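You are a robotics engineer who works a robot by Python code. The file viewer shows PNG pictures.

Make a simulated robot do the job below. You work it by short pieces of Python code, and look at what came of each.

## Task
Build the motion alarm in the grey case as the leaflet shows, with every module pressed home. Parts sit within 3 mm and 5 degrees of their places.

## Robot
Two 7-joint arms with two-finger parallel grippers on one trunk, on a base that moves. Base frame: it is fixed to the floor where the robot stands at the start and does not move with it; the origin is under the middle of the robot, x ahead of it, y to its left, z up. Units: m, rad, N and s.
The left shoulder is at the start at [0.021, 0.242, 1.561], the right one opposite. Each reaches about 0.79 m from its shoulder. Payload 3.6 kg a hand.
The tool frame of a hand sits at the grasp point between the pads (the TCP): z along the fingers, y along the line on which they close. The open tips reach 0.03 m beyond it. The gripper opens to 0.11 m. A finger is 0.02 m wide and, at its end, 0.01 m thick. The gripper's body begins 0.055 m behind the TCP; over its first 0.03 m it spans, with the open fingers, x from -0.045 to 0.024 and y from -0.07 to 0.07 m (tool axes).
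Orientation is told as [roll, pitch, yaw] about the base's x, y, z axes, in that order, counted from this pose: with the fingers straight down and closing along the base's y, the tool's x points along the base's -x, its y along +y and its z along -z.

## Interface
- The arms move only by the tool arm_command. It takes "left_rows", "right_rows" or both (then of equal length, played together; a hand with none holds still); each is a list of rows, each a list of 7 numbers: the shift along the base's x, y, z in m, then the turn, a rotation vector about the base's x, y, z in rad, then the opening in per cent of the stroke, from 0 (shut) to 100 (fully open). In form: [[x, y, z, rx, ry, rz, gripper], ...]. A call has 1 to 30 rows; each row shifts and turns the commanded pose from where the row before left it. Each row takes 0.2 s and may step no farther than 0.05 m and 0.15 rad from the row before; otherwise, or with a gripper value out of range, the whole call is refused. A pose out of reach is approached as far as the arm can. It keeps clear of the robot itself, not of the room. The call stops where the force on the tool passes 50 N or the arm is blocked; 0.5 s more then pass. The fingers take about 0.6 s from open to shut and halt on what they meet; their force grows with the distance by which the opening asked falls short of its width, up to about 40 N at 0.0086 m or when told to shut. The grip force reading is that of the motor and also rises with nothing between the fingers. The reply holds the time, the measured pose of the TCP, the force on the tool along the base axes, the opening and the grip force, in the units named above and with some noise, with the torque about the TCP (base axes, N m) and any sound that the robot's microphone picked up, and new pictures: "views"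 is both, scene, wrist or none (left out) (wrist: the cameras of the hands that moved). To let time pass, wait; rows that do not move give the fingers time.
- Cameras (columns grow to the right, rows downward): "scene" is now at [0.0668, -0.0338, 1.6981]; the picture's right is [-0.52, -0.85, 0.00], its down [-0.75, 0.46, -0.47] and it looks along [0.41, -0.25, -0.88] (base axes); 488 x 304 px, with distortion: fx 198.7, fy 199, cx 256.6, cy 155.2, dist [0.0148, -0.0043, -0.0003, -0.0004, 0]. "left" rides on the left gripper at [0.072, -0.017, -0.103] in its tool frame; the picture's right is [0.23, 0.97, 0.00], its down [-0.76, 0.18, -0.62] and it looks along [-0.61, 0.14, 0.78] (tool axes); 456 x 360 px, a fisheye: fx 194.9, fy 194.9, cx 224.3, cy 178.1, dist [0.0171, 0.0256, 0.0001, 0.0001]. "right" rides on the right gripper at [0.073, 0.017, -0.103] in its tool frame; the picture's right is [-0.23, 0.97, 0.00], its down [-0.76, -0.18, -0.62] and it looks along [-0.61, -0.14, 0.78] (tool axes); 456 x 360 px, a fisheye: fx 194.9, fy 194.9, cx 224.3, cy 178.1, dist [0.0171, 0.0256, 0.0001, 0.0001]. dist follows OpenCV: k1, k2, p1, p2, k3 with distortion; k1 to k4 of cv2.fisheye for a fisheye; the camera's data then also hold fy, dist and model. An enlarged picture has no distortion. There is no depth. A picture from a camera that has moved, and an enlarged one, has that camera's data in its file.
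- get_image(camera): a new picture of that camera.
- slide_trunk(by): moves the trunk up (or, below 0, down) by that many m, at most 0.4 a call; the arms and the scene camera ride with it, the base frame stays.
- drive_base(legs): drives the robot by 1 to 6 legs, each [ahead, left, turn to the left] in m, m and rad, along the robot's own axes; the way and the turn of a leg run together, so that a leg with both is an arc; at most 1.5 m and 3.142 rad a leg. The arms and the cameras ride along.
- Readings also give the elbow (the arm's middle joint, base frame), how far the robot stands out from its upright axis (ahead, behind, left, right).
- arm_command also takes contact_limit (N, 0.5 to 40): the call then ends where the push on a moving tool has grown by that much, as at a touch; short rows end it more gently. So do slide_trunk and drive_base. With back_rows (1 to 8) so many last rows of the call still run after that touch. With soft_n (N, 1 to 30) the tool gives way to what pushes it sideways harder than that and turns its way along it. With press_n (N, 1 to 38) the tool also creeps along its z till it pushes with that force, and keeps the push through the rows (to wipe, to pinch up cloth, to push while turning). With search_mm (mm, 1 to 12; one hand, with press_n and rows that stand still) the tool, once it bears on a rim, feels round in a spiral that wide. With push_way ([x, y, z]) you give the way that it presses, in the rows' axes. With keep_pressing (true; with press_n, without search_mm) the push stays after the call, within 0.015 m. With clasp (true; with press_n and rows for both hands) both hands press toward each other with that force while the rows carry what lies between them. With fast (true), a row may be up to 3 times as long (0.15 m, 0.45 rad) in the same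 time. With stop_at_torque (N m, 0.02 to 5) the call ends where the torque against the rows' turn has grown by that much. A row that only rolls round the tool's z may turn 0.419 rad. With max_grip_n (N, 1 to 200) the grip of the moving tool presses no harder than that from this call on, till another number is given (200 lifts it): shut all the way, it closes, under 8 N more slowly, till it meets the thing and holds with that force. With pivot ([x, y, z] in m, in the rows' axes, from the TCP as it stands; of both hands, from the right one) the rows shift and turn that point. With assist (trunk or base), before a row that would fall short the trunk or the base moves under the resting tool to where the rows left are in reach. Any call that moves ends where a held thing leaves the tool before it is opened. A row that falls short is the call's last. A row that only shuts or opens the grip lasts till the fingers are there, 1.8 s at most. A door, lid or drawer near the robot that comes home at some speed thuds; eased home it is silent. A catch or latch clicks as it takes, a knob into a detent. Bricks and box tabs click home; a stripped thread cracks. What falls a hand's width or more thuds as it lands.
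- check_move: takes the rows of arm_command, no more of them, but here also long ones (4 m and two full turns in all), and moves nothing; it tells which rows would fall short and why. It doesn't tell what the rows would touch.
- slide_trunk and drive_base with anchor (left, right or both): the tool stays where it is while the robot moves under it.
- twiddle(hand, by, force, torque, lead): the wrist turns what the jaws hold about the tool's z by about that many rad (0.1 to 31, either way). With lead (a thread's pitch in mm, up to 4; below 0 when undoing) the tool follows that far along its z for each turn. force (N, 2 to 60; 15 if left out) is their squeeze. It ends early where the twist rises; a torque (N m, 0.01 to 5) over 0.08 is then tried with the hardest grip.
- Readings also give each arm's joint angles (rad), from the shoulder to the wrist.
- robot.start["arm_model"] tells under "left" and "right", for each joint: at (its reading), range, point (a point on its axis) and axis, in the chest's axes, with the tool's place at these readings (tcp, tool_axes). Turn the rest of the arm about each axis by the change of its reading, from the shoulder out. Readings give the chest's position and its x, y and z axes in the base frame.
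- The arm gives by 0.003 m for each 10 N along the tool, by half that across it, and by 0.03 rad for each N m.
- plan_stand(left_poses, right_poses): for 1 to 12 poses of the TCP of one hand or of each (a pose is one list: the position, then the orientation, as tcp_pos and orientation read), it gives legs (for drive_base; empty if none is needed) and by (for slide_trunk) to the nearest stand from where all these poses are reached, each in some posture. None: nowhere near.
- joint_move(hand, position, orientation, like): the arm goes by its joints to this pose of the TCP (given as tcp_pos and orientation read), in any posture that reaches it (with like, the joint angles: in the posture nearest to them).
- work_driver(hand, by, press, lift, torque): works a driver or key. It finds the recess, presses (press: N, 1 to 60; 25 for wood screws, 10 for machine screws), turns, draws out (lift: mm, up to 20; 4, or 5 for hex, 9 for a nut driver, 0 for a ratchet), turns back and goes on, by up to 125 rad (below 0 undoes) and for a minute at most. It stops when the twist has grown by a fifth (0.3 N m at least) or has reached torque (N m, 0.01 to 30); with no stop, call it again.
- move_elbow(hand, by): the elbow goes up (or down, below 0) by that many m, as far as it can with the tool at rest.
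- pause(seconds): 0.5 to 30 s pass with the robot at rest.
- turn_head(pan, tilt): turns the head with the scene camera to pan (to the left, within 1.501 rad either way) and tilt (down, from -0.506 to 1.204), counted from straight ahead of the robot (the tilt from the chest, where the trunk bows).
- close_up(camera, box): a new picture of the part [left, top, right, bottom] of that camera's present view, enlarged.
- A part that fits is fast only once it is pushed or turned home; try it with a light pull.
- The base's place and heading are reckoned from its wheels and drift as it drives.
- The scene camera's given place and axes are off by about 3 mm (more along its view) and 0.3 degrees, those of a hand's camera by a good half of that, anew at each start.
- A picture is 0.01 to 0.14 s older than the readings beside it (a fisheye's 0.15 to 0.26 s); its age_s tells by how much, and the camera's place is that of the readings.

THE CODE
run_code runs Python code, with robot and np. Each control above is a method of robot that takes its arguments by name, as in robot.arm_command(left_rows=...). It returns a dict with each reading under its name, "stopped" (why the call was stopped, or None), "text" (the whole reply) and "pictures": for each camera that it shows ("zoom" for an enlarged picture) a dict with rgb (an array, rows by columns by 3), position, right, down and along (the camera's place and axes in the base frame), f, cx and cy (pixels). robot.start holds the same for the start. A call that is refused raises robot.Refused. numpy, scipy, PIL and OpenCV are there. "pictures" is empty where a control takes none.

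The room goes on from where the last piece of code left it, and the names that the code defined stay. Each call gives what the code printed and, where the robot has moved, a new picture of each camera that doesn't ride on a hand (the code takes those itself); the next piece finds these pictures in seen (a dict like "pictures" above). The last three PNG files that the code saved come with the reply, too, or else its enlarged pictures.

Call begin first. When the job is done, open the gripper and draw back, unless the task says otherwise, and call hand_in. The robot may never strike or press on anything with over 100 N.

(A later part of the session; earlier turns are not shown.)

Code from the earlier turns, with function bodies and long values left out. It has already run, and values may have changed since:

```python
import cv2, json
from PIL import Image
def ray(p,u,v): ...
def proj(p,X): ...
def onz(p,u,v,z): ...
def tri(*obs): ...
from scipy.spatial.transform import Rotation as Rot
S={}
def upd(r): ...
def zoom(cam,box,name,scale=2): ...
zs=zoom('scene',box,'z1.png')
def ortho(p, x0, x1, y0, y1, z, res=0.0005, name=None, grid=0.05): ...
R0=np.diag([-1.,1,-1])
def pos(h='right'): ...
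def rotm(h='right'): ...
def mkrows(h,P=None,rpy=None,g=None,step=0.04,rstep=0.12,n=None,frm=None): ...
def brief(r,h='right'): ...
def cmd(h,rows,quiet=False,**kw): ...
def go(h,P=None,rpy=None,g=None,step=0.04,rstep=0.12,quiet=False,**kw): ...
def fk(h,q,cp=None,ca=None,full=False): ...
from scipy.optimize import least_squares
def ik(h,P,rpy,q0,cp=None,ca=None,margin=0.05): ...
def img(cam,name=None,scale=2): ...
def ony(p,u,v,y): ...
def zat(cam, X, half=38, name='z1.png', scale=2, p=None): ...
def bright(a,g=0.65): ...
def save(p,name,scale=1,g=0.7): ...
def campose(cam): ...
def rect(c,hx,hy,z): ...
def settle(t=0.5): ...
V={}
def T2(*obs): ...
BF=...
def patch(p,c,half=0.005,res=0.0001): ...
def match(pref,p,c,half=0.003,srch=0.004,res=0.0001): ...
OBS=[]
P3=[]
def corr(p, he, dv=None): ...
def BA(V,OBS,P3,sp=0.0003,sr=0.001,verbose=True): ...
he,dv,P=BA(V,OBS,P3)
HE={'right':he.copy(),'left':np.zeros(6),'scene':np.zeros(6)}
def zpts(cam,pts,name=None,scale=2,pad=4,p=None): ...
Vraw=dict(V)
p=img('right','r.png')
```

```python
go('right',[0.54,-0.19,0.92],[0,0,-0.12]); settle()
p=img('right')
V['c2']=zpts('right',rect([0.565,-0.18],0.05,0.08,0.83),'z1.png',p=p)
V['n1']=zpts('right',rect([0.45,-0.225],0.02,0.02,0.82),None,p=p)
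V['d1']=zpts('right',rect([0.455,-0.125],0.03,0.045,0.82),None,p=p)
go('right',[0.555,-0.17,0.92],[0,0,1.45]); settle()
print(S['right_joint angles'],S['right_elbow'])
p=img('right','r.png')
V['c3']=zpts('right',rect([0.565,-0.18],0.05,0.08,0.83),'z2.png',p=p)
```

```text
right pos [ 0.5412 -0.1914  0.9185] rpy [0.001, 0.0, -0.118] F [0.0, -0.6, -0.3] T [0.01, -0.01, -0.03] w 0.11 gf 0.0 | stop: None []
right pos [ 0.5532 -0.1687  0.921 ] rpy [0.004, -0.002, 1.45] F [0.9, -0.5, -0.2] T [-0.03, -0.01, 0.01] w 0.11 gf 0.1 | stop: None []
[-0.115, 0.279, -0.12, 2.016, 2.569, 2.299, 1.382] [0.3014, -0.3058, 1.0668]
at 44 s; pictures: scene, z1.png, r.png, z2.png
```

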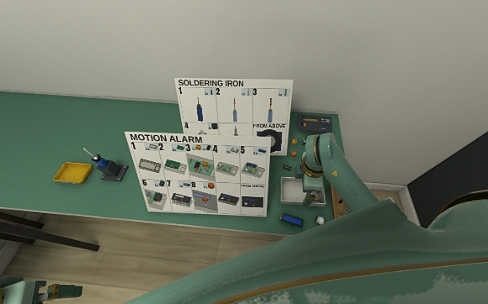

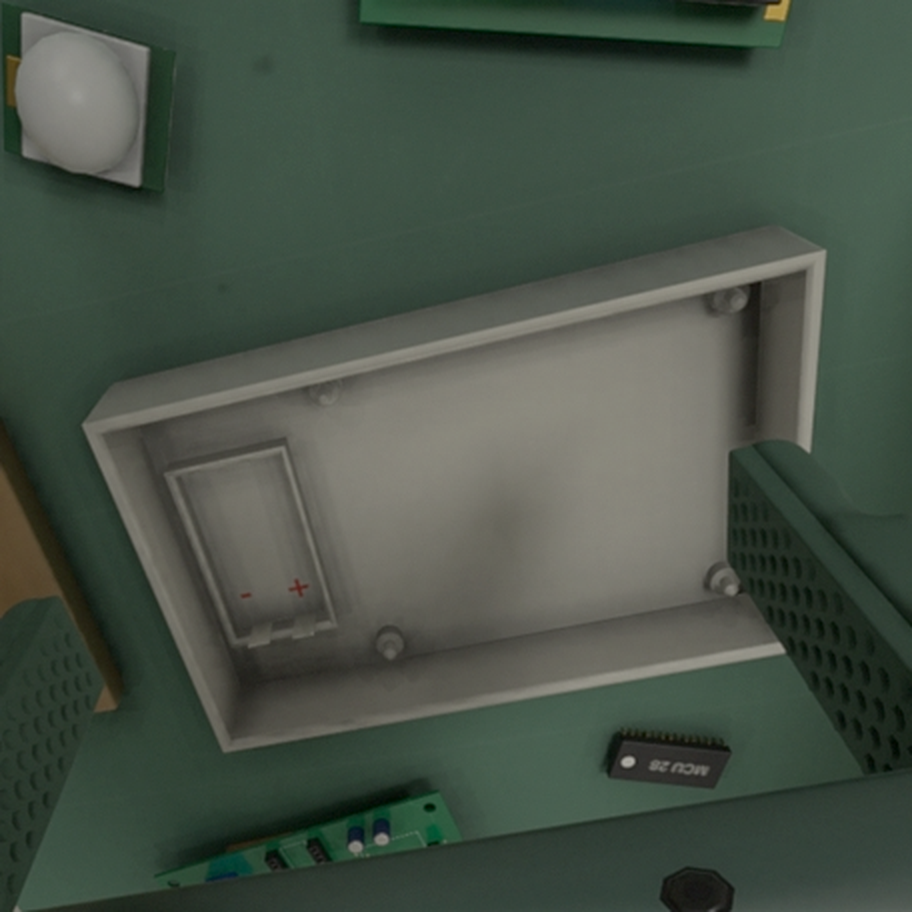

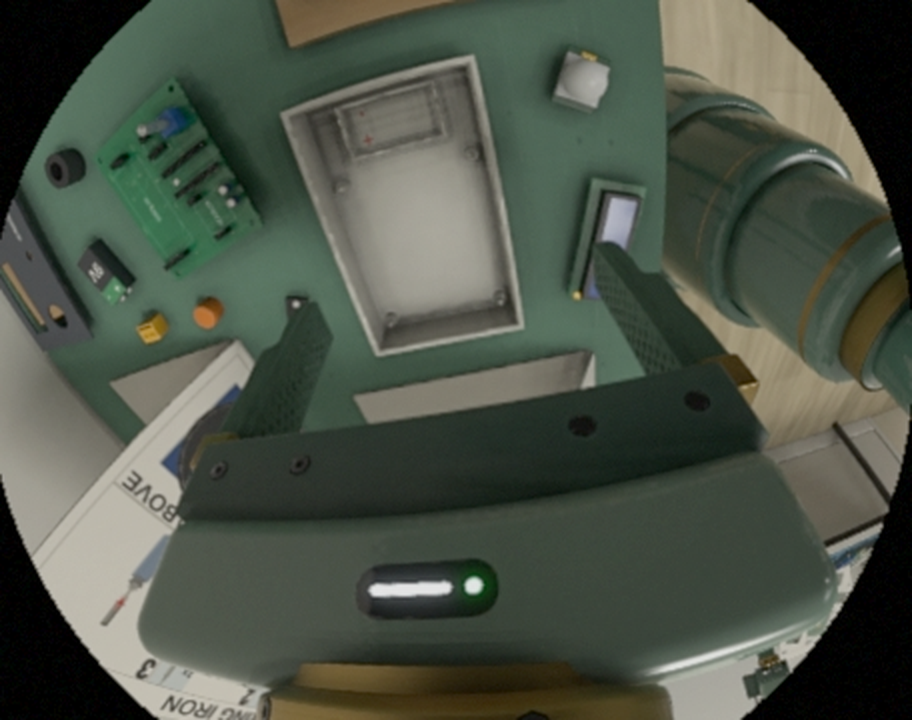

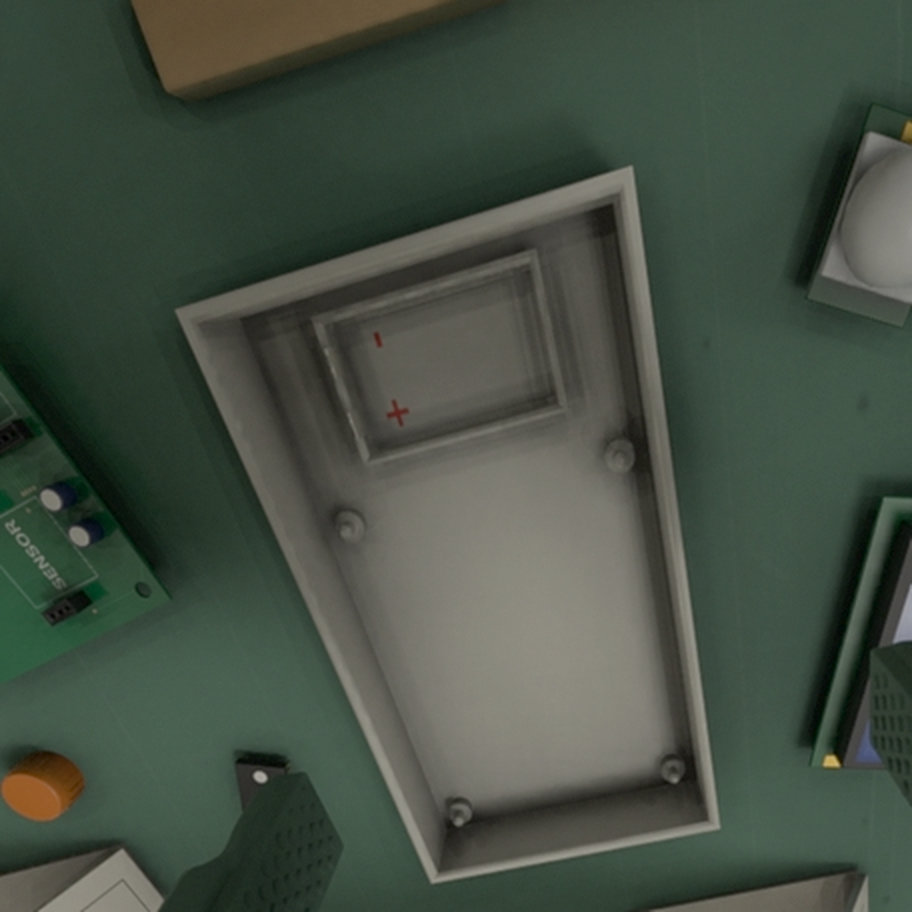

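```python
CF={'NR':[(162,481),(82,425),(633,166)],'NL':[(780,297),(826,250),(720,828)],'FL':[(775,703),None,(433,883)],'FR':[(319,799),(224,752),(175,310)],
'pNR':[(374,470),(324,398),(624,455)],'pNL':[(715,376),(737,302),(675,776)],'pFL':[(725,658),(732,590),(457,818)],'pFR':[(453,718),(390,652),(343,528)],
'bayNR':[(254,551),(165,469),(537,249)],'bayNL':[(353,524),(287,443),(566,412)],'bayFL':[(411,695),(337,629),(366,462)],'bayFR':[(328,714),(233,647),(312,319)],'plus':[(378,664),(298,588),(398,413)],'minus':[(337,672),(246,595),(378,340)],'chipdot':[(653,820),(628,762),(260,776)],'bNL':[(497,857),(429,807),(143,590)]}
C3={}
for k,v in CF.items():
    X,e=T2(*[(n,*uv) for n,uv in zip(['c1','c2','c3'],v) if uv]); C3[k]=X; print(k,X,e)
print('case bottom NL',onz(V['c2'],778/2,226/2,0.80),onz(V['c2'],778/2,226/2,0.805),onz(V['c2'],778/2,226/2,0.81))
for a,b in [('NR','NL'),('FR','FL'),('NR','FR'),('NL','FL'),('pNR','pNL'),('pFR','pFL'),('pNR','pFR'),('pNL','pFL'),('bayNR','bayFR'),('bayNR','bayNL')]:
    d=C3[b]-C3[a]; print(a,b,round(np.linalg.norm(d[:2])*1000,1),round(np.degrees(np.arctan2(d[1],d[0])),2))
print('tip',T2(('c1',47,796),(zs,605,279)))
print('spot',T2(('c1',297,147),('c2',263,64),('c3',863,404)))
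```

```text
NR [ 0.5124 -0.2514  0.8267] [0.4, 0.4, 0.4]
NL [ 0.5322 -0.0961  0.8258] [0.8, 0.8, 0.3]
FL [ 0.6281 -0.1073  0.8252] [0.4, 0.4]
FR [ 0.6082 -0.2639  0.8257] [0.1, 0.1, 0.1]
pNR [ 0.5292 -0.2024  0.8092] [0.8, 0.9, 1.1]
pNL [ 0.5417 -0.1087  0.8084] [1.0, 0.9, 0.5]
pFL [ 0.6164 -0.1174  0.8063] [0.6, 0.5, 0.3]
pFR [ 0.6043 -0.2122  0.8058] [0.3, 0.2, 0.1]
bayNR [ 0.5344 -0.2475  0.8046] [0.4, 0.1, 0.3]
bayNL [ 0.539  -0.2161  0.8029] [0.3, 0.4, 0.0]
bayFL [ 0.5916 -0.2234  0.8052] [0.9, 0.9, 0.9]
bayFR [ 0.5876 -0.2539  0.8054] [0.3, 0.3, 0.1]
plus [ 0.5792 -0.2304  0.7998] [0.3, 0.3, 0.1]
minus [ 0.5767 -0.2454  0.7991] [0.2, 0.2, 0.2]
chipdot [ 0.6716 -0.1546  0.8036] [0.3, 0.5, 0.2]
bNL [ 0.6621 -0.2186  0.8111] [0.3, 0.6, 0.3]
case bottom NL [ 0.5323 -0.0971  0.8   ] [ 0.5309 -0.0987  0.805 ] [ 0.5294 -0.1003  0.81  ]
NR NL 156.6 82.72
FR FL 157.8 82.77
NR FR 96.7 -7.46
NL FL 96.5 -6.7
pNR pNL 94.6 82.44
pFR pFL 95.6 82.74
pNR pFR 75.7 -7.4
pNL pFL 75.2 -6.65
bayNR bayFR 53.6 -6.86
bayNR bayNL 31.8 81.58
tip (array([ 0.5664, -0.3178,  0.8613]), [0.1, 0.1])
spot (array([ 0.4678, -0.1908,  0.798 ]), [0.5, 0.5, 0.1])
at 44 s; pictures: none, as the robot has not moved
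```

```python
def setpose(p,P,C):
    q=dict(p); q['position']=np.array(P); q['right'],q['down'],q['along']=C.T; return q
def camC(p): return np.array([p['right'],p['down'],p['along']]).T
def xform(p,R,t): return setpose(p,R@p['position']+t,R@camC(p))
Pb=np.array(P)
yawb=np.arctan2(*(Pb[2]-Pb[0])[[1,0]]); cb=(Pb[1]+Pb[2])/2; sc=0.095/np.linalg.norm(Pb[1]-Pb[0])
Rb=Rot.from_euler('z',yawb).as_matrix()
B0=((Pb-cb)@Rb*sc)[:,:2]
keys=['b0','b1','b2','b3','b4']
VB0={}
for k in keys:
    q=xform(V[k],Rb.T,-Rb.T@cb); q['position']=q['position']*sc; VB0[k]=q
byk={k:([o[1] for o in OBS if o[0]==k],np.array([o[2] for o in OBS if o[0]==k])) for k in keys}
def mv(p,d): return setpose(p,p['position']+d[:3],Rot.from_rotvec(d[3:]).as_matrix()@camC(p))
def f(x):
    d=x[:30].reshape(5,6); Q=np.c_[x[30:].reshape(-1,2),np.zeros(len(B0))]
    res=[(Q[0,:2]-[-.0375,-.0475])/1e-4,(Q[1,:2]-[-.0375,.0475])/1e-4,(Q[2,:2]-[.0375,-.0475])/1e-4,d[:,3:].ravel()/0.005]
    for j,k in enumerate(keys): res.append((proj(mv(VB0[k],d[j]),Q[byk[k][0]])-byk[k][1]).ravel()/0.3)
    return np.concatenate(res)
s=least_squares(f,np.r_[np.zeros(30),B0.ravel()],x_scale=1e-3,loss='soft_l1')
print(np.sqrt(np.mean(s.fun**2)),s.fun[:6]); d=s.x[:30].reshape(5,6); print(np.round(d*1000,1))
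BP=np.c_[s.x[30:].reshape(-1,2),np.zeros(len(B0))]
VB={k:mv(VB0[k],d[j]) for j,k in enumerate(keys)}
for k in keys: print(k,'board z by this view',V[k]['position'][2]-VB[k]['position'][2])
for k,v in BF.items(): print(k,np.round(T2((VB['b0'],*v[0]),(VB['b1'],*v[1]),(VB['b2'],*v[2]))[0]*1000,1))
def ortho(p,x0,x1,y0,y1,z,res=0.0005,name=None,grid=0.05,g=0.6,marks=None):
    xs=np.arange(x1,x0,-res); ys=np.arange(y1,y0,-res)
    X,Y=np.meshgrid(xs,ys,indexing='ij')
    uv=proj(p,np.stack([X.ravel(),Y.ravel(),np.full(X.size,z)],1)).astype(np.float32)
    im=bright(cv2.remap(p['rgb'],uv[:,0].reshape(X.shape),uv[:,1].reshape(X.shape),cv2.INTER_CUBIC),g)
    if grid:
        for a in np.arange(np.ceil(x0/grid)*grid,x1,grid):
            i=int(round((x1-a)/res)); cv2.line(im,(0,i),(12,i),(255,255,0),1); cv2.putText(im,'%.0f'%(a*1000),(14,i+4),0,0.4,(255,255,0),1)
            for h in np.arange(np.ceil(y0/grid)*grid,y1,grid):
                j=int(round((y1-h)/res)); cv2.drawMarker(im,(j,i),(255,255,0),cv2.MARKER_CROSS,5,1)
        for h in np.arange(np.ceil(y0/grid)*grid,y1,grid):
            j=int(round((y1-h)/res)); cv2.line(im,(j,0),(j,12),(255,255,0),1); cv2.putText(im,'%.0f'%(h*1000),(j-14,24),0,0.4,(255,255,0),1)
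    if marks is not None:
        for m in marks: cv2.drawMarker(im,(int(round((y1-m[1])/res)),int(round((x1-m[0])/res))),(255,0,0),cv2.MARKER_CROSS,11,1)
    if name: Image.fromarray(im).save(name)
    return im
ortho(VB['b1'],-.045,.045,-.055,.055,0.0045,0.0001,'o1.png',0.01,0.5);
ortho(VB['b4'],-.045,.045,-.055,.055,0.0045,0.0001,'o2.png',0.01,0.5);
```

```text
0.21979985377764935 [-0.1096 -0.5558  0.4658  0.2544 -0.3299  0.2464]
[[-0.4  0.5 -0.6 -5.6 -1.   1.5]
 [ 0.2 -0.1  0.2  0.1 -0.8  1.2]
 [-0.8  0.5  0.1 -1.9 -2.2  1.1]
 [-0.1  1.   1.2  0.1 -0.7  1.3]
 [ 0.1  0.  -0.4 -1.2 -1.   0.7]]
b0 board z by this view 0.8111924311430547
b1 board z by this view 0.8115558993270114
b2 board z by this view 0.811595994087487
b3 board z by this view 0.8102787955239775
b4 board z by this view 0.8118594025928563
hNR [-37.4 -47.5   0. ]
hNL [-37.5  47.5   0.3]
hFR [ 37.6 -47.4  -0. ]
dot [-5.9 -1.  -0.1]
cNR [-42.2 -52.4  -0.3]
cNL [-42.4  52.6   0. ]
cFR [ 42.3 -52.2   0.7]
pot [-29.3 -30.3  31.4]
cap1 [-36.3  21.3   6.5]
cap2 [-36.5  30.3   6.9]
sil1 [ 8.9 35.6 -0.2]
sil2 [  8.8 -31.2   0.3]
sil3 [-28.8  39.9   0.3]
railR_n [-38.9  -8.6   2.2]
railR_f [-1.8 -8.7  3.8]
railL_n [-39.2   6.9   3.8]
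railL_f [-1.8  6.7  3.9]
pottop_a [-35.1 -35.9  10. ]
pottop_b [-34.8 -24.   10. ]
at 44 s; pictures: o1.png, o2.png
```

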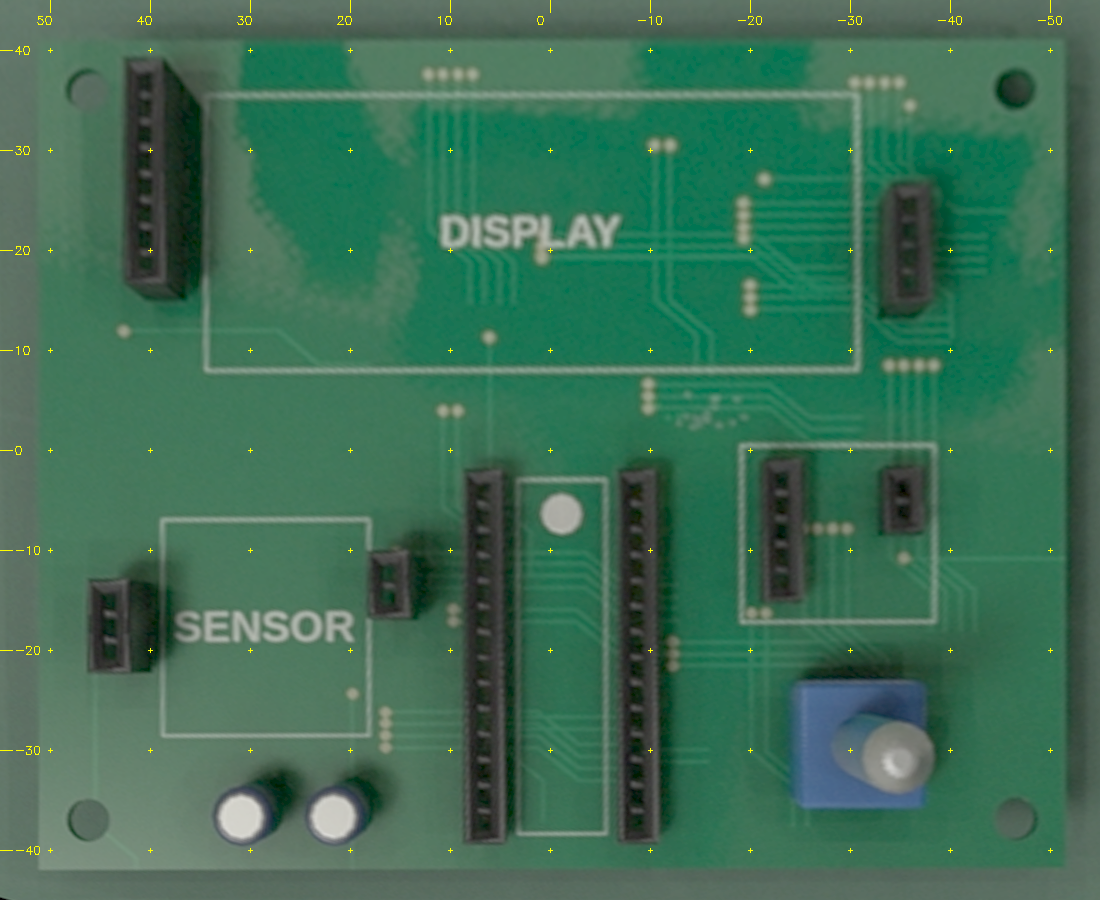

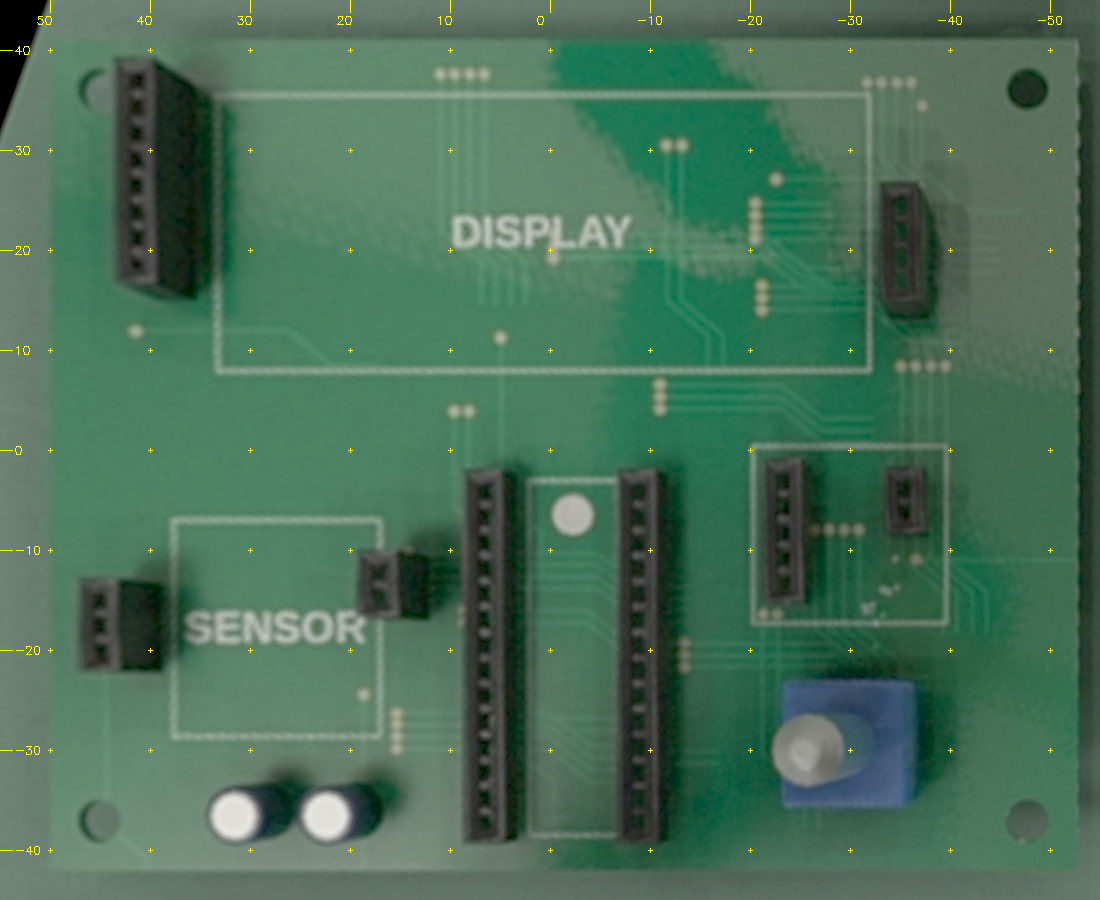

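```python
go('right',[0.62,-0.24,0.92],[0,0,0.0],g=0); settle(0.8)
def toolframe(p):
    # the picture with its pose in the tool frame (nominal mount + correction)
    R=Rot.from_euler('xyz',p['rpy']).as_matrix()@R0
    return xform(p,R.T,-R.T@p['tcp'])
def tool2w(X,h='right'): return np.atleast_2d(X)@(rotm(h)@R0).T+pos(h)
F={}
for g in [0,25,60]:
    cmd('right',[[0,0,0,0,0,0,g]]*2); settle(0.6)
    w=S['right_gripper_width']
    F[g]=zpts('right',tool2w([[a,b*(w/2+0.014),c] for a in(-.012,.012) for b in(-1,1) for c in (-0.005,0.033)]),'f%d.png'%g); F[g]['w']=w
    q=toolframe(F[g]); print(w,q['position'],camC(q).T)
```

```text
right pos [ 0.6202 -0.2413  0.9199] rpy [0.001, 0.005, -0.001] F [0.2, 0.0, 0.8] T [0.0, 0.01, -0.03] w 0.0 gf 30.9 | stop: None []
right pos [ 0.6205 -0.2411  0.9202] rpy [0.001, 0.005, 0.001] F [0.1, 0.4, -0.4] T [0.0, -0.01, 0.01] w 0.0 gf 31.0 | stop: None []
0.0 [ 0.0728  0.0147 -0.1028] [[-0.2277  0.9737 -0.0002]
 [-0.7612 -0.1781 -0.6236]
 [-0.6073 -0.1418  0.7817]]
right pos [ 0.6207 -0.241   0.9199] rpy [0.001, 0.005, 0.001] F [0.0, 0.9, 0.2] T [0.0, 0.03, -0.01] w 0.0279 gf 0.1 | stop: None []
0.0279 [ 0.0728  0.0147 -0.1028] [[-0.2276  0.9737 -0.0001]
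 [-0.7613 -0.178  -0.6235]
 [-0.6072 -0.1419  0.7818]]
right pos [ 0.622  -0.2403  0.9201] rpy [0.001, 0.005, 0.001] F [0.5, 0.2, 0.2] T [0.0, 0.0, 0.0] w 0.066 gf 0.0 | stop: None []
0.066 [ 0.074   0.0141 -0.1033] [[-0.2276  0.9737  0.0001]
 [-0.7614 -0.1779 -0.6235]
 [-0.6071 -0.142   0.7819]]
at 51 s; pictures: scene, f0.png, f25.png, f60.png
```

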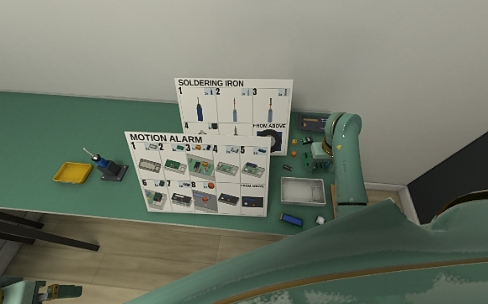

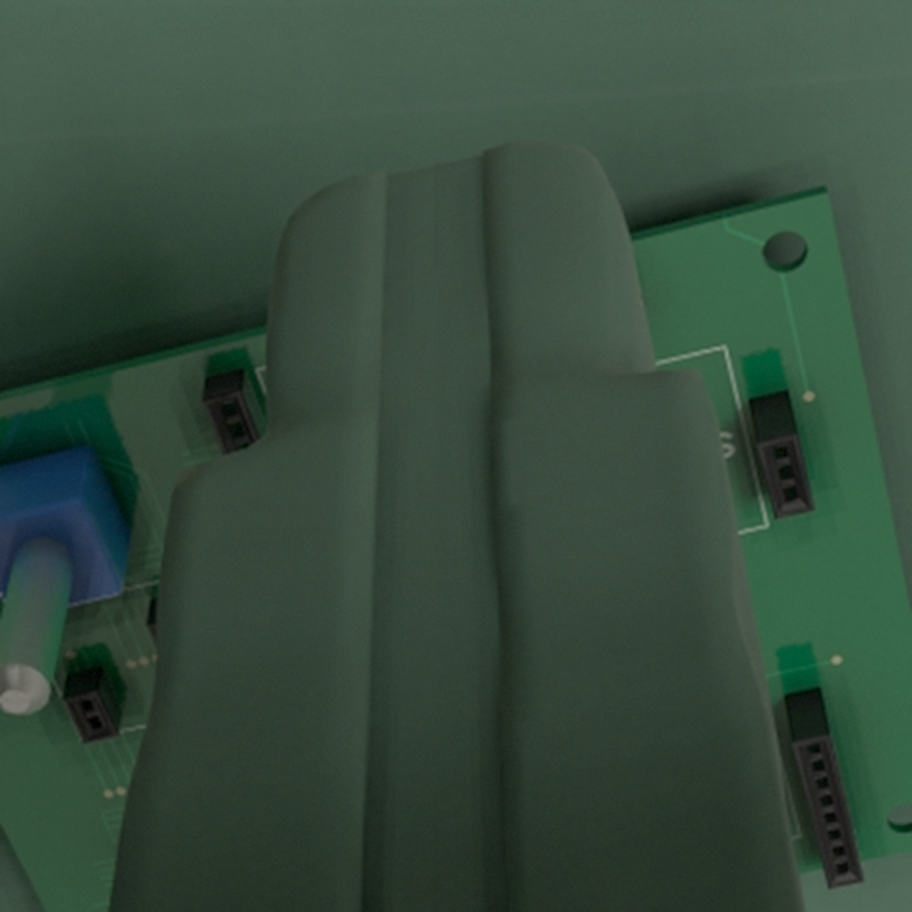

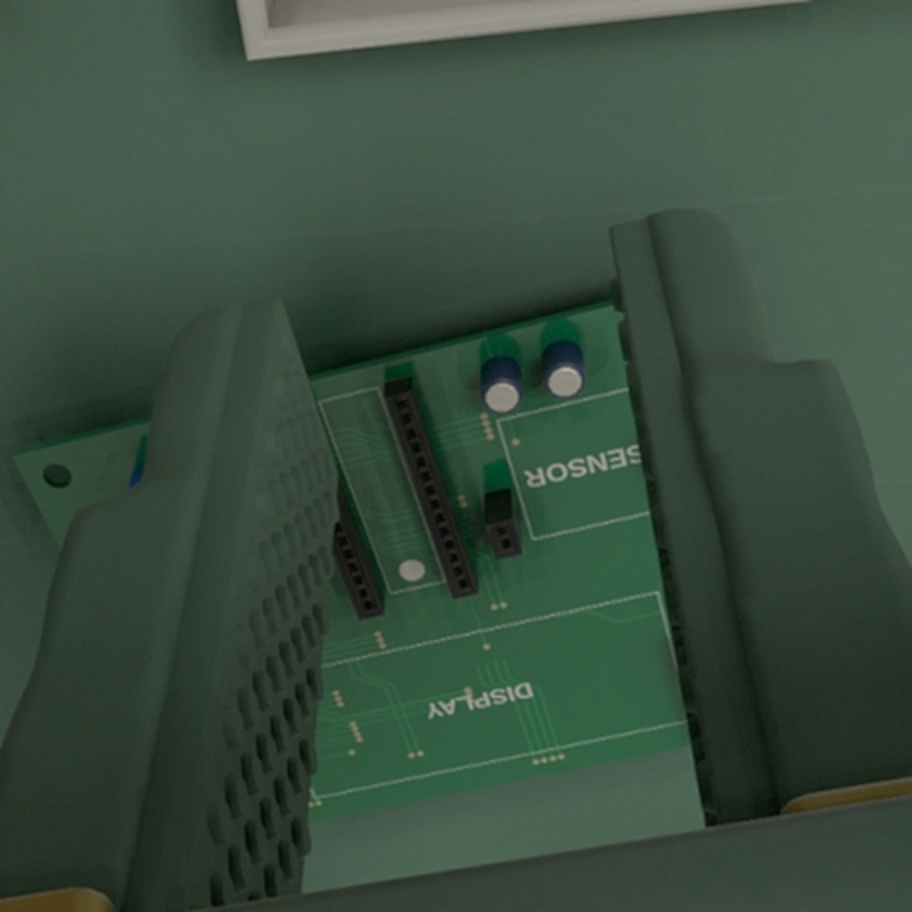

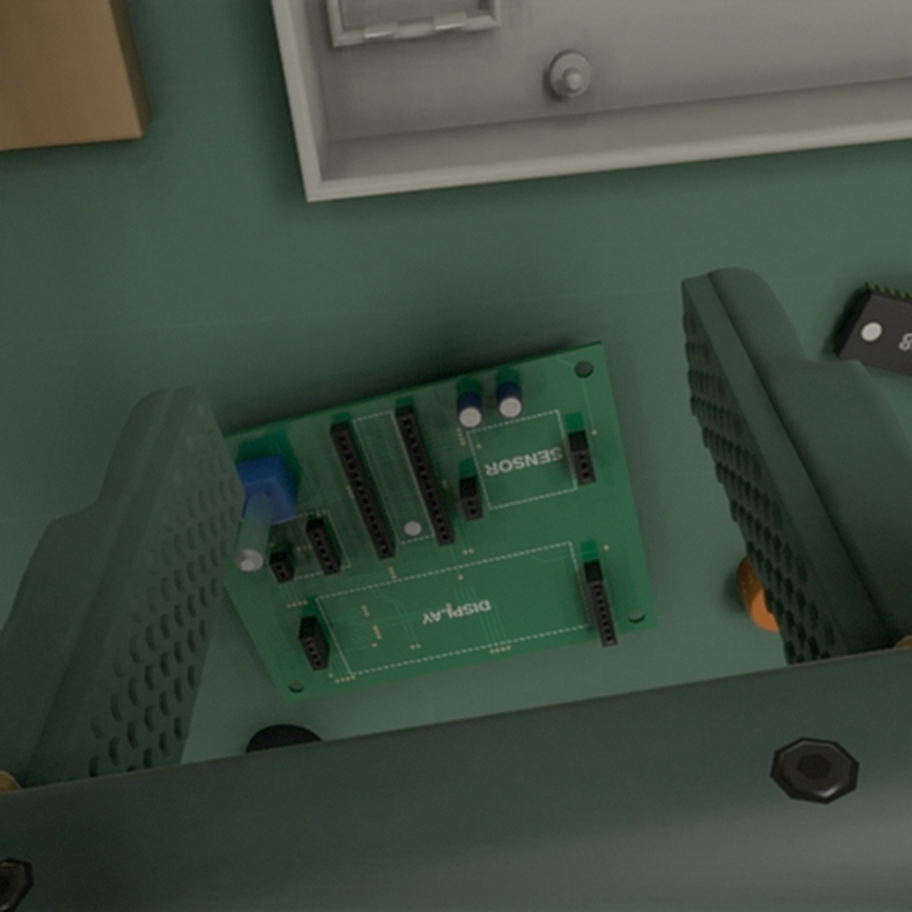

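```python
q=toolframe(F[25]); CT_P=q['position'].copy(); CT_C=camC(q)
U_,_,Vt_=np.linalg.svd(CT_C); CT_C=U_@Vt_
def intool(p): return setpose(p,CT_P,CT_C)
def tcp_of(p):
    R=camC(p)@CT_C.T; return p['position']-R@CT_P, R
for g,(a,b) in {25:((281,297),(610,228)),60:((197,384),(682,281))}.items():
    q=intool(F[g]); w=F[g]['w']
    A=onz(q,a[0]/2-.25,a[1]/2-.25,0.03); B=onz(q,b[0]/2-.25,b[1]/2-.25,0.03); print(w,A,B,np.linalg.norm(A-B))
print(onz(intool(F[0]),434/2-.25,166/2-.25,0.03))
def boardpose(p,R=None,t=None,pts=None,srch=0.004,ref=None,verbose=True,minsc=0.75):
    # refine the board's pose (world: X=R@B+t) from one picture by matching with the reference view
    ref=VB['b2'] if ref is None else ref; pts=BP if pts is None else pts
    for it in range(2):
        q=xform(p,R.T,-R.T@t); B=[];UV=[]
        for c in pts:
            X,sc=match(ref,q,c,0.003,srch if it==0 else 0.001,0.0001)
            if sc>minsc: B.append(c); UV.append(proj(q,X)[0])
        B=np.array(B);UV=np.array(UV)
        if len(B)<4: print('few',len(B)); return R,t
        def f(x): return np.r_[(proj(p,B@(Rot.from_rotvec(x[3:]).as_matrix()@R).T+t+x[:3])-UV).ravel()/0.3,x[3:5]/0.01]
        s=least_squares(f,np.zeros(6),x_scale=1e-3,loss='soft_l1'); R=Rot.from_rotvec(s.x[3:]).as_matrix()@R; t=t+s.x[:3]
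    if verbose: print('board',np.round(t*1000,2),np.round(np.degrees(Rot.from_matrix(R).as_euler('xyz')),2),len(B),'rms %.2f'%np.sqrt(np.mean(s.fun**2)))
    return R,t
cmd('right',[[0,0,0,0,0,0,100]]*2); settle(0.6)
Rbd,tbd=Rb.copy(),np.array([cb[0],cb[1],0.8115])
for i in range(5):
    z=zpts('right',rect([0.70,-0.265],0.045,0.055,0.811)); print(tcp_of(z)[0],np.round(Rot.from_matrix(tcp_of(z)[1]@R0).as_euler('xyz'),4))
    Rbd,tbd=boardpose(z,Rbd,tbd); settle(0.5)
```

```text
0.0279 [ 0.0099 -0.0144  0.03  ] [0.0098 0.0149 0.03  ] 0.029371655983134008
0.066 [ 0.01   -0.0338  0.03  ] [0.0098 0.0338 0.03  ] 0.06753774432845348
[0.0099 0.     0.03  ]
right pos [ 0.6222 -0.2402  0.9196] rpy [0.0, 0.005, 0.001] F [-0.3, 0.3, 0.0] T [0.0, 0.0, -0.03] w 0.1096 gf 0.1 | stop: None []
[ 0.621  -0.2407  0.9202] [0.0004 0.0055 0.0013]
board [ 702.72 -264.5   812.22] [-0.07 -0.    2.56] 15 rms 0.30
[ 0.621  -0.2409  0.9202] [0.0003 0.0054 0.0013]
board [ 702.73 -264.6   812.22] [-0.07 -0.    2.56] 15 rms 0.00
[ 0.621  -0.2409  0.9202] [0.0003 0.0054 0.0012]
board [ 702.71 -264.58  812.25] [-0.09  0.03  2.55] 16 rms 0.24
[ 0.621  -0.2409  0.9202] [0.0004 0.0054 0.0012]
board [ 702.76 -264.59  812.18] [-0.07 -0.03  2.53] 16 rms 0.19
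[ 0.621  -0.2409  0.9202] [0.0003 0.0054 0.0012]
board [ 702.74 -264.59  812.18] [-0.1  -0.    2.52] 16 rms 0.20
at 56 s; pictures: scene, 117_zoom.png, 120_zoom.png, 123_zoom.png
```

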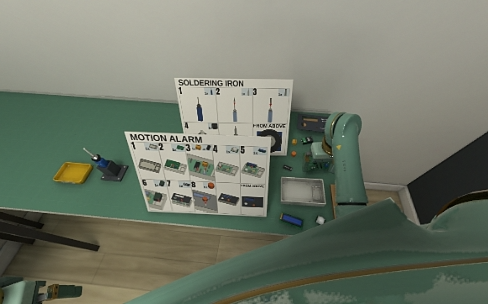

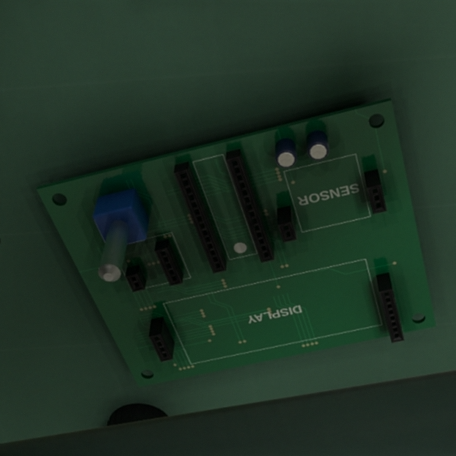

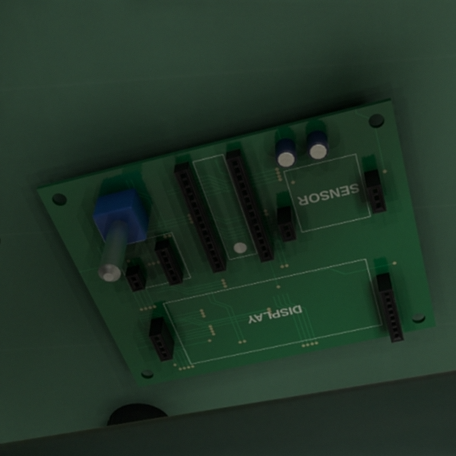

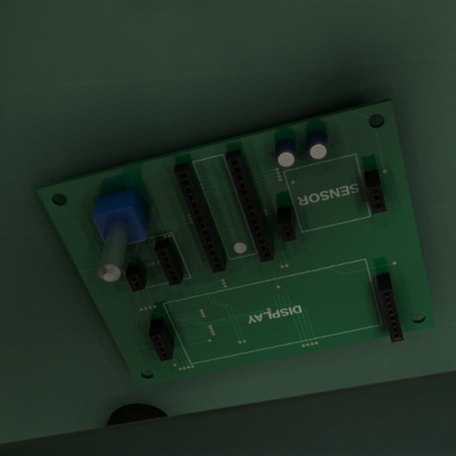

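```python
def fine(P=None,rpy=None,g=None,h='right',tol=0.0004,rtol=0.002,it=3,quiet=False,**kw):
    for i in range(it):
        r=go(h,P,rpy,g,quiet=True,**kw)
        if r['stopped']: brief(r,h); return r
        r=settle(0.5)
        e=0 if P is None else np.linalg.norm(pos(h)-P); er=0 if rpy is None else np.linalg.norm(Rot.from_matrix(Rot.from_euler('xyz',rpy).as_matrix()@rotm(h).T).as_rotvec())
        if e<tol and er<rtol: break
    if not quiet: brief(r,h)
    return r
def Rz(a): return Rot.from_euler('z',a).as_matrix()
Rc=Rz(np.radians(-7.25)); tc=np.array([0.573,-0.1602,0.8055])
def c2w(X): return np.atleast_2d(np.array(X,float))@Rc.T+tc
posts=np.array([[-.0375,-.0475,0],[-.0375,.0475,0],[.0375,.0475,0],[.0375,-.0475,0]])
def montage(ims,name,cols=2,size=456):
    ims=[cv2.resize(i,(size,int(size*i.shape[0]/i.shape[1])),interpolation=cv2.INTER_CUBIC) for i in ims]
    H=max(i.shape[0] for i in ims); rows=(len(ims)+cols-1)//cols
    M=np.zeros((rows*H,cols*size,3),np.uint8)
    for n,i in enumerate(ims): M[(n//cols)*H:(n//cols)*H+i.shape[0],(n%cols)*size:(n%cols+1)*size]=i
    Image.fromarray(M).save(name)
PZ={}
for key,P_,yw,nm in [('a',[0.60,-0.185,0.895],-0.127,'m1.png'),('b',[0.57,-0.16,0.895],1.444,'m2.png')]:
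    fine(P_,[0,0,yw],it=1); p=campose('right')
    PZ[key]=[zpts('right',c2w(rect(c,0.012,0.012,0.005)),p=p) for c in posts]
    V['case'+key]=zpts('right',c2w([[a,b,0.02] for a in(-.05,.05) for b in (.06,-.10)]),p=p)
    ims=[]
    for j in (2,3,1,0):
        c=posts[j]; ims.append(ortho(xform(PZ[key][j],Rc.T,-Rc.T@tc),c[0]-.015,c[0]+.015,c[1]-.015,c[1]+.015,0,0.00006,None,0.005,0.6))
    montage(ims,nm,2,500)
```

```text
right pos [ 0.5982 -0.1865  0.8974] rpy [-0.003, -0.002, -0.126] F [-0.1, -0.7, 0.9] T [-0.01, -0.01, 0.03] w 0.1096 gf 0.1 | stop: None []
right pos [ 0.5712 -0.1573  0.8916] rpy [0.001, -0.001, 1.447] F [-0.1, 0.0, 0.0] T [0.0, 0.0, 0.02] w 0.1096 gf 0.0 | stop: None []
at 61 s; pictures: scene, m1.png, m2.png
```

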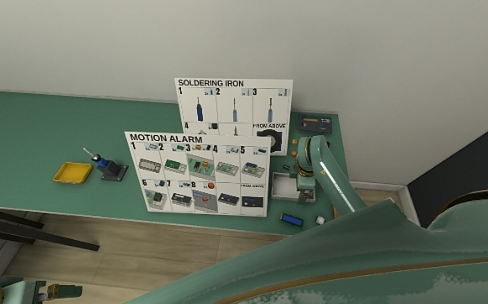

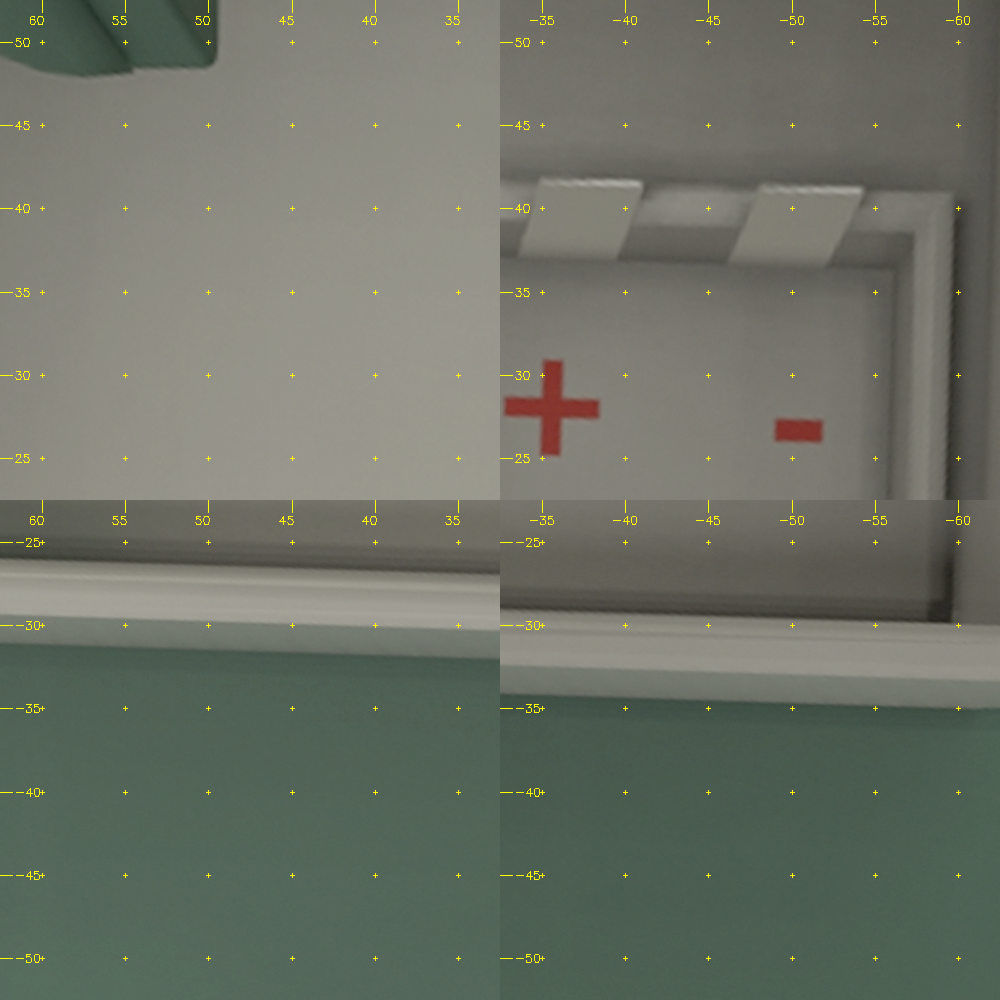

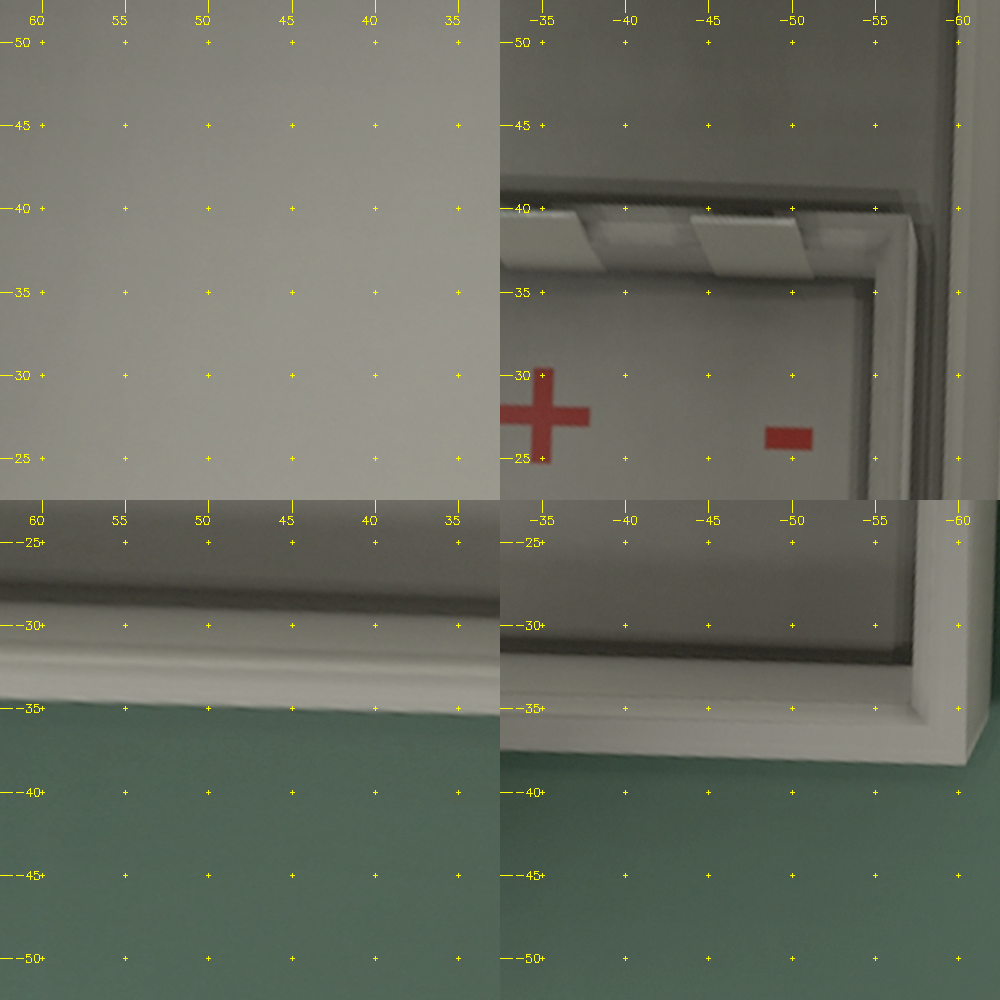

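```python
save(V['casea'],'z2.png',2)
go('right',[0.60,-0.20,0.95],[0,0,1.0]); settle()
p=img('right','r.png')
zs2=zpts('scene',[[0.42,0,0.8],[0.42,-0.36,0.8],[0.92,-0.4,0.8],[0.92,-0.1,0.8]],'z1.png')
print(S['text'] if 'text' in S else '', S['robot x, y, heading'],S['right_elbow'])
```

```text
right pos [ 0.599  -0.201   0.9525] rpy [0.001, -0.005, 0.994] F [0.7, -0.8, -0.6] T [0.02, 0.01, 0.0] w 0.1096 gf 0.0 | stop: None []
 [0.1945, -0.0009, 0.292] [0.3342, -0.2891, 1.0675]
at 63 s; pictures: scene, z2.png, r.png, z1.png
```

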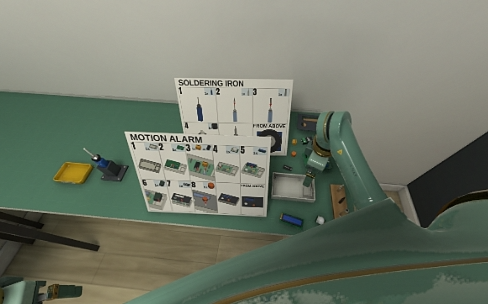

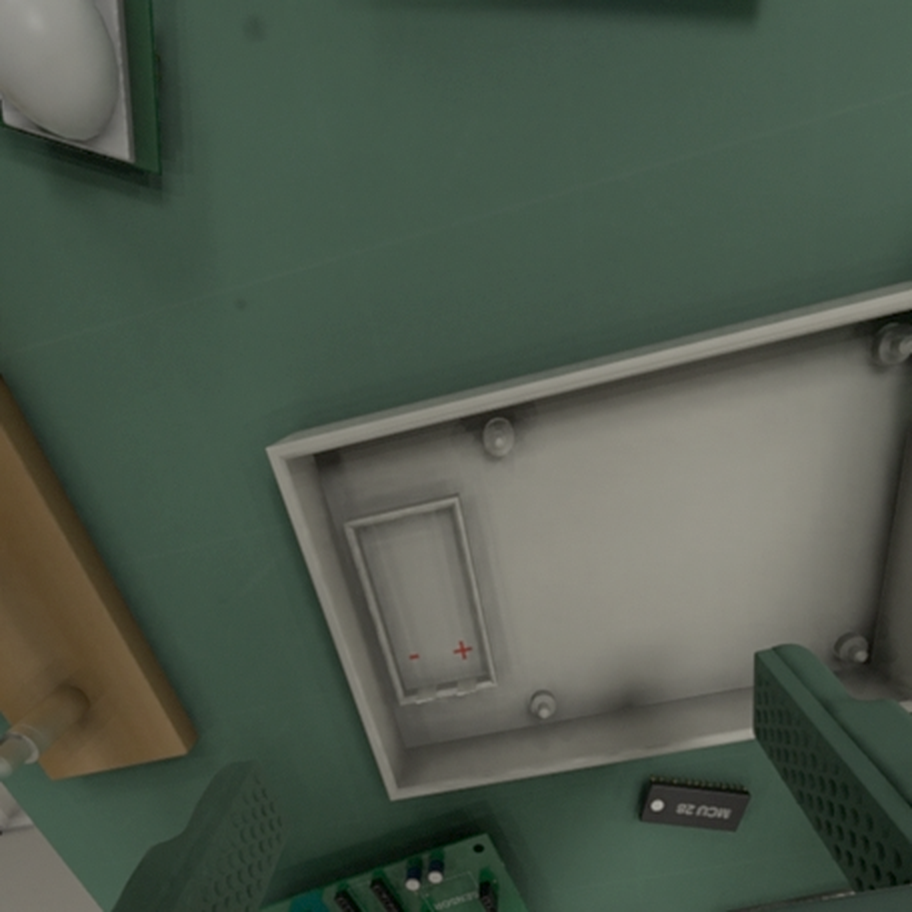

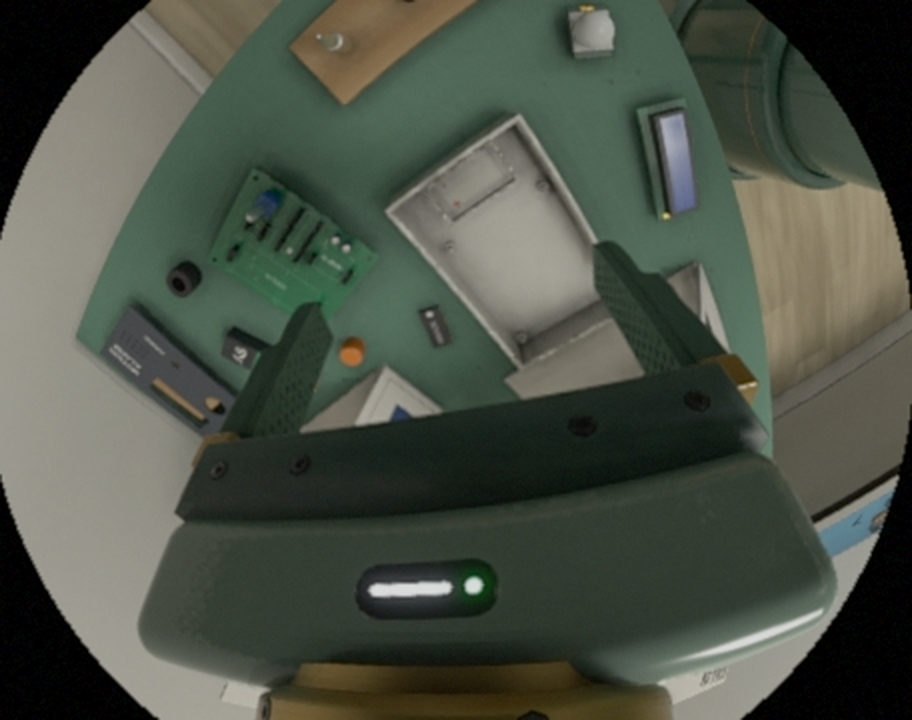

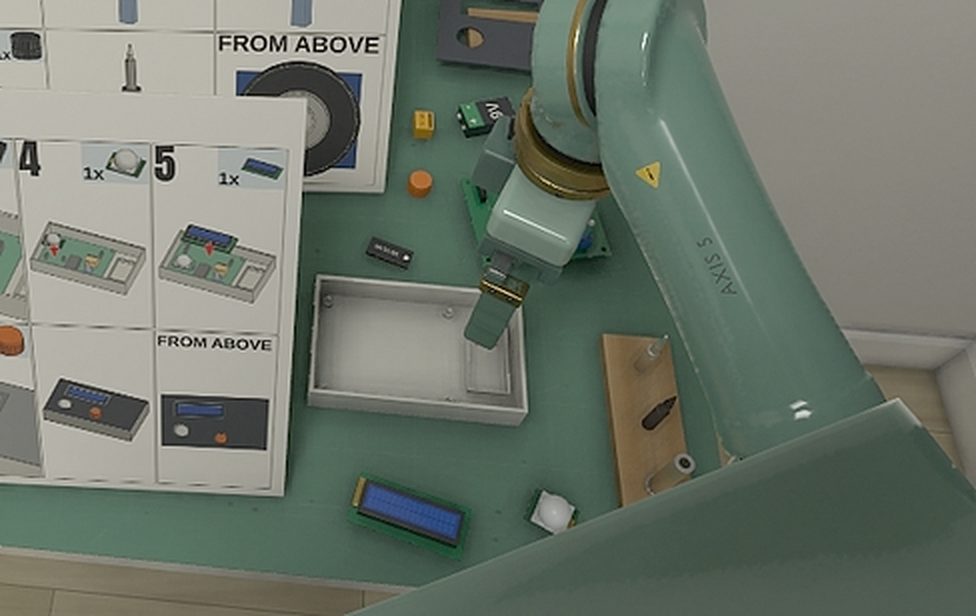

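```python
from scipy.ndimage import map_coordinates, gaussian_filter
def edgefit(p,segs,R,t,srch=(6,2.5,1.5),free=(0,1,2,5),step=0.002,thr=4,name=None,verbose=True,chan=None,prior=None):
    # segs: (A,B,sign): sign +1 = brighter on the left of A->B seen from above, 0 = any
    a=p['rgb'].astype(float); g=gaussian_filter(bright(p['rgb']).astype(float)@np.array(chan if chan is not None else [.4,.3,.3]),0.7)
    M=[];D=[];SG=[]
    for A,B,sg in segs:
        A=np.array(A,float);B=np.array(B,float); n=max(3,int(np.linalg.norm(B-A)/step))
        for s in (np.arange(n)+0.5)/n: M.append(A+(B-A)*s); D.append((B-A)/np.linalg.norm(B-A)); SG.append(sg)
    M=np.array(M);D=np.array(D);SG=np.array(SG); free=list(free); R=R.copy(); t=np.array(t,float); t0=t.copy()
    for sr in srch:
        W=M@R.T+t; uv=proj(p,W); tg=proj(p,W+1e-4*D@R.T)-uv; tg/=np.linalg.norm(tg,axis=1)[:,None]
        nr=np.c_[tg[:,1],-tg[:,0]]
        o=np.arange(-sr-0.5,sr+0.51,0.25)
        prof=0
        for e in (-1,0,1):
            pts=uv[:,None,:]+nr[:,None,:]*o[None,:,None]+e*tg[:,None,:]
            prof=prof+map_coordinates(g,[pts[...,1],pts[...,0]],order=1,mode='nearest')/3
        gr=prof[:,4:]-prof[:,:-4]; oo=o[2:-2]
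        gr=np.where(SG[:,None]==0,np.abs(gr),gr*SG[:,None])
        j=gr.argmax(1); st=gr.max(1)
        ok=(st>thr)&(j>0)&(j<len(oo)-1)&(uv[:,0]>3)&(uv[:,1]>3)&(uv[:,0]<g.shape[1]-4)&(uv[:,1]<g.shape[0]-4)
        w=np.clip(gr-0.6*st[:,None],0,None)*(np.abs(oo[None,:]-oo[j][:,None])<1.3); off=(w*oo).sum(1)/np.maximum(w.sum(1),1e-9)
        E=uv+nr*off[:,None]
        def app(x):
            d=np.zeros(6); d[free]=x; return Rot.from_rotvec(d[3:]).as_matrix()@R,t+d[:3]
        def f(x):
            R2,t2=app(x); r=((proj(p,M[ok]@R2.T+t2)-E[ok])*nr[ok]).sum(1)/0.4
            return r if prior is None else np.r_[r,(t2-t0)/np.array(prior)]
        s=least_squares(f,np.zeros(len(free)),x_scale=1e-3,loss='cauchy'); R,t=app(s.x)
    if verbose: print('fit',np.round(t*1000,2),np.round(np.degrees(Rot.from_matrix(R).as_euler('xyz')),2),'n %d/%d'%((np.abs(s.fun)<2).sum(),len(M)),'med %.2f px'%(np.median(np.abs(s.fun))*0.4))
    if name:
        im=cv2.resize(bright(p['rgb']),None,fx=2,fy=2,interpolation=cv2.INTER_CUBIC)
        for u,v in proj(p,M@R.T+t): cv2.circle(im,(int(round(2*u+.5)),int(round(2*v+.5))),1,(255,0,0),-1)
        Image.fromarray(im).save(name)
    return R,t
def boxsegs(x0,x1,y0,y1,z,sg=1,which='nrfl'):
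    # counter-clockwise seen from above, so that the inside is on the left
    d={'n':((x0,y1,z),(x0,y0,z)),'r':((x0,y0,z),(x1,y0,z)),'f':((x1,y0,z),(x1,y1,z)),'l':((x1,y1,z),(x0,y1,z))}
    return [(*d[k],sg) for k in which]
Rc=Rz(np.radians(-9.0)); tc=np.array([0.5895,-0.129,0.8055])
for k in 'ab':
    ortho(xform(V['case'+k],Rc.T,-Rc.T@tc),-.06,.06,-.11,.07,0.0205,0.00018,'o%s.png'%k,0.01,0.6)
```

```text
at 63 s; pictures: oa.png, ob.png
```

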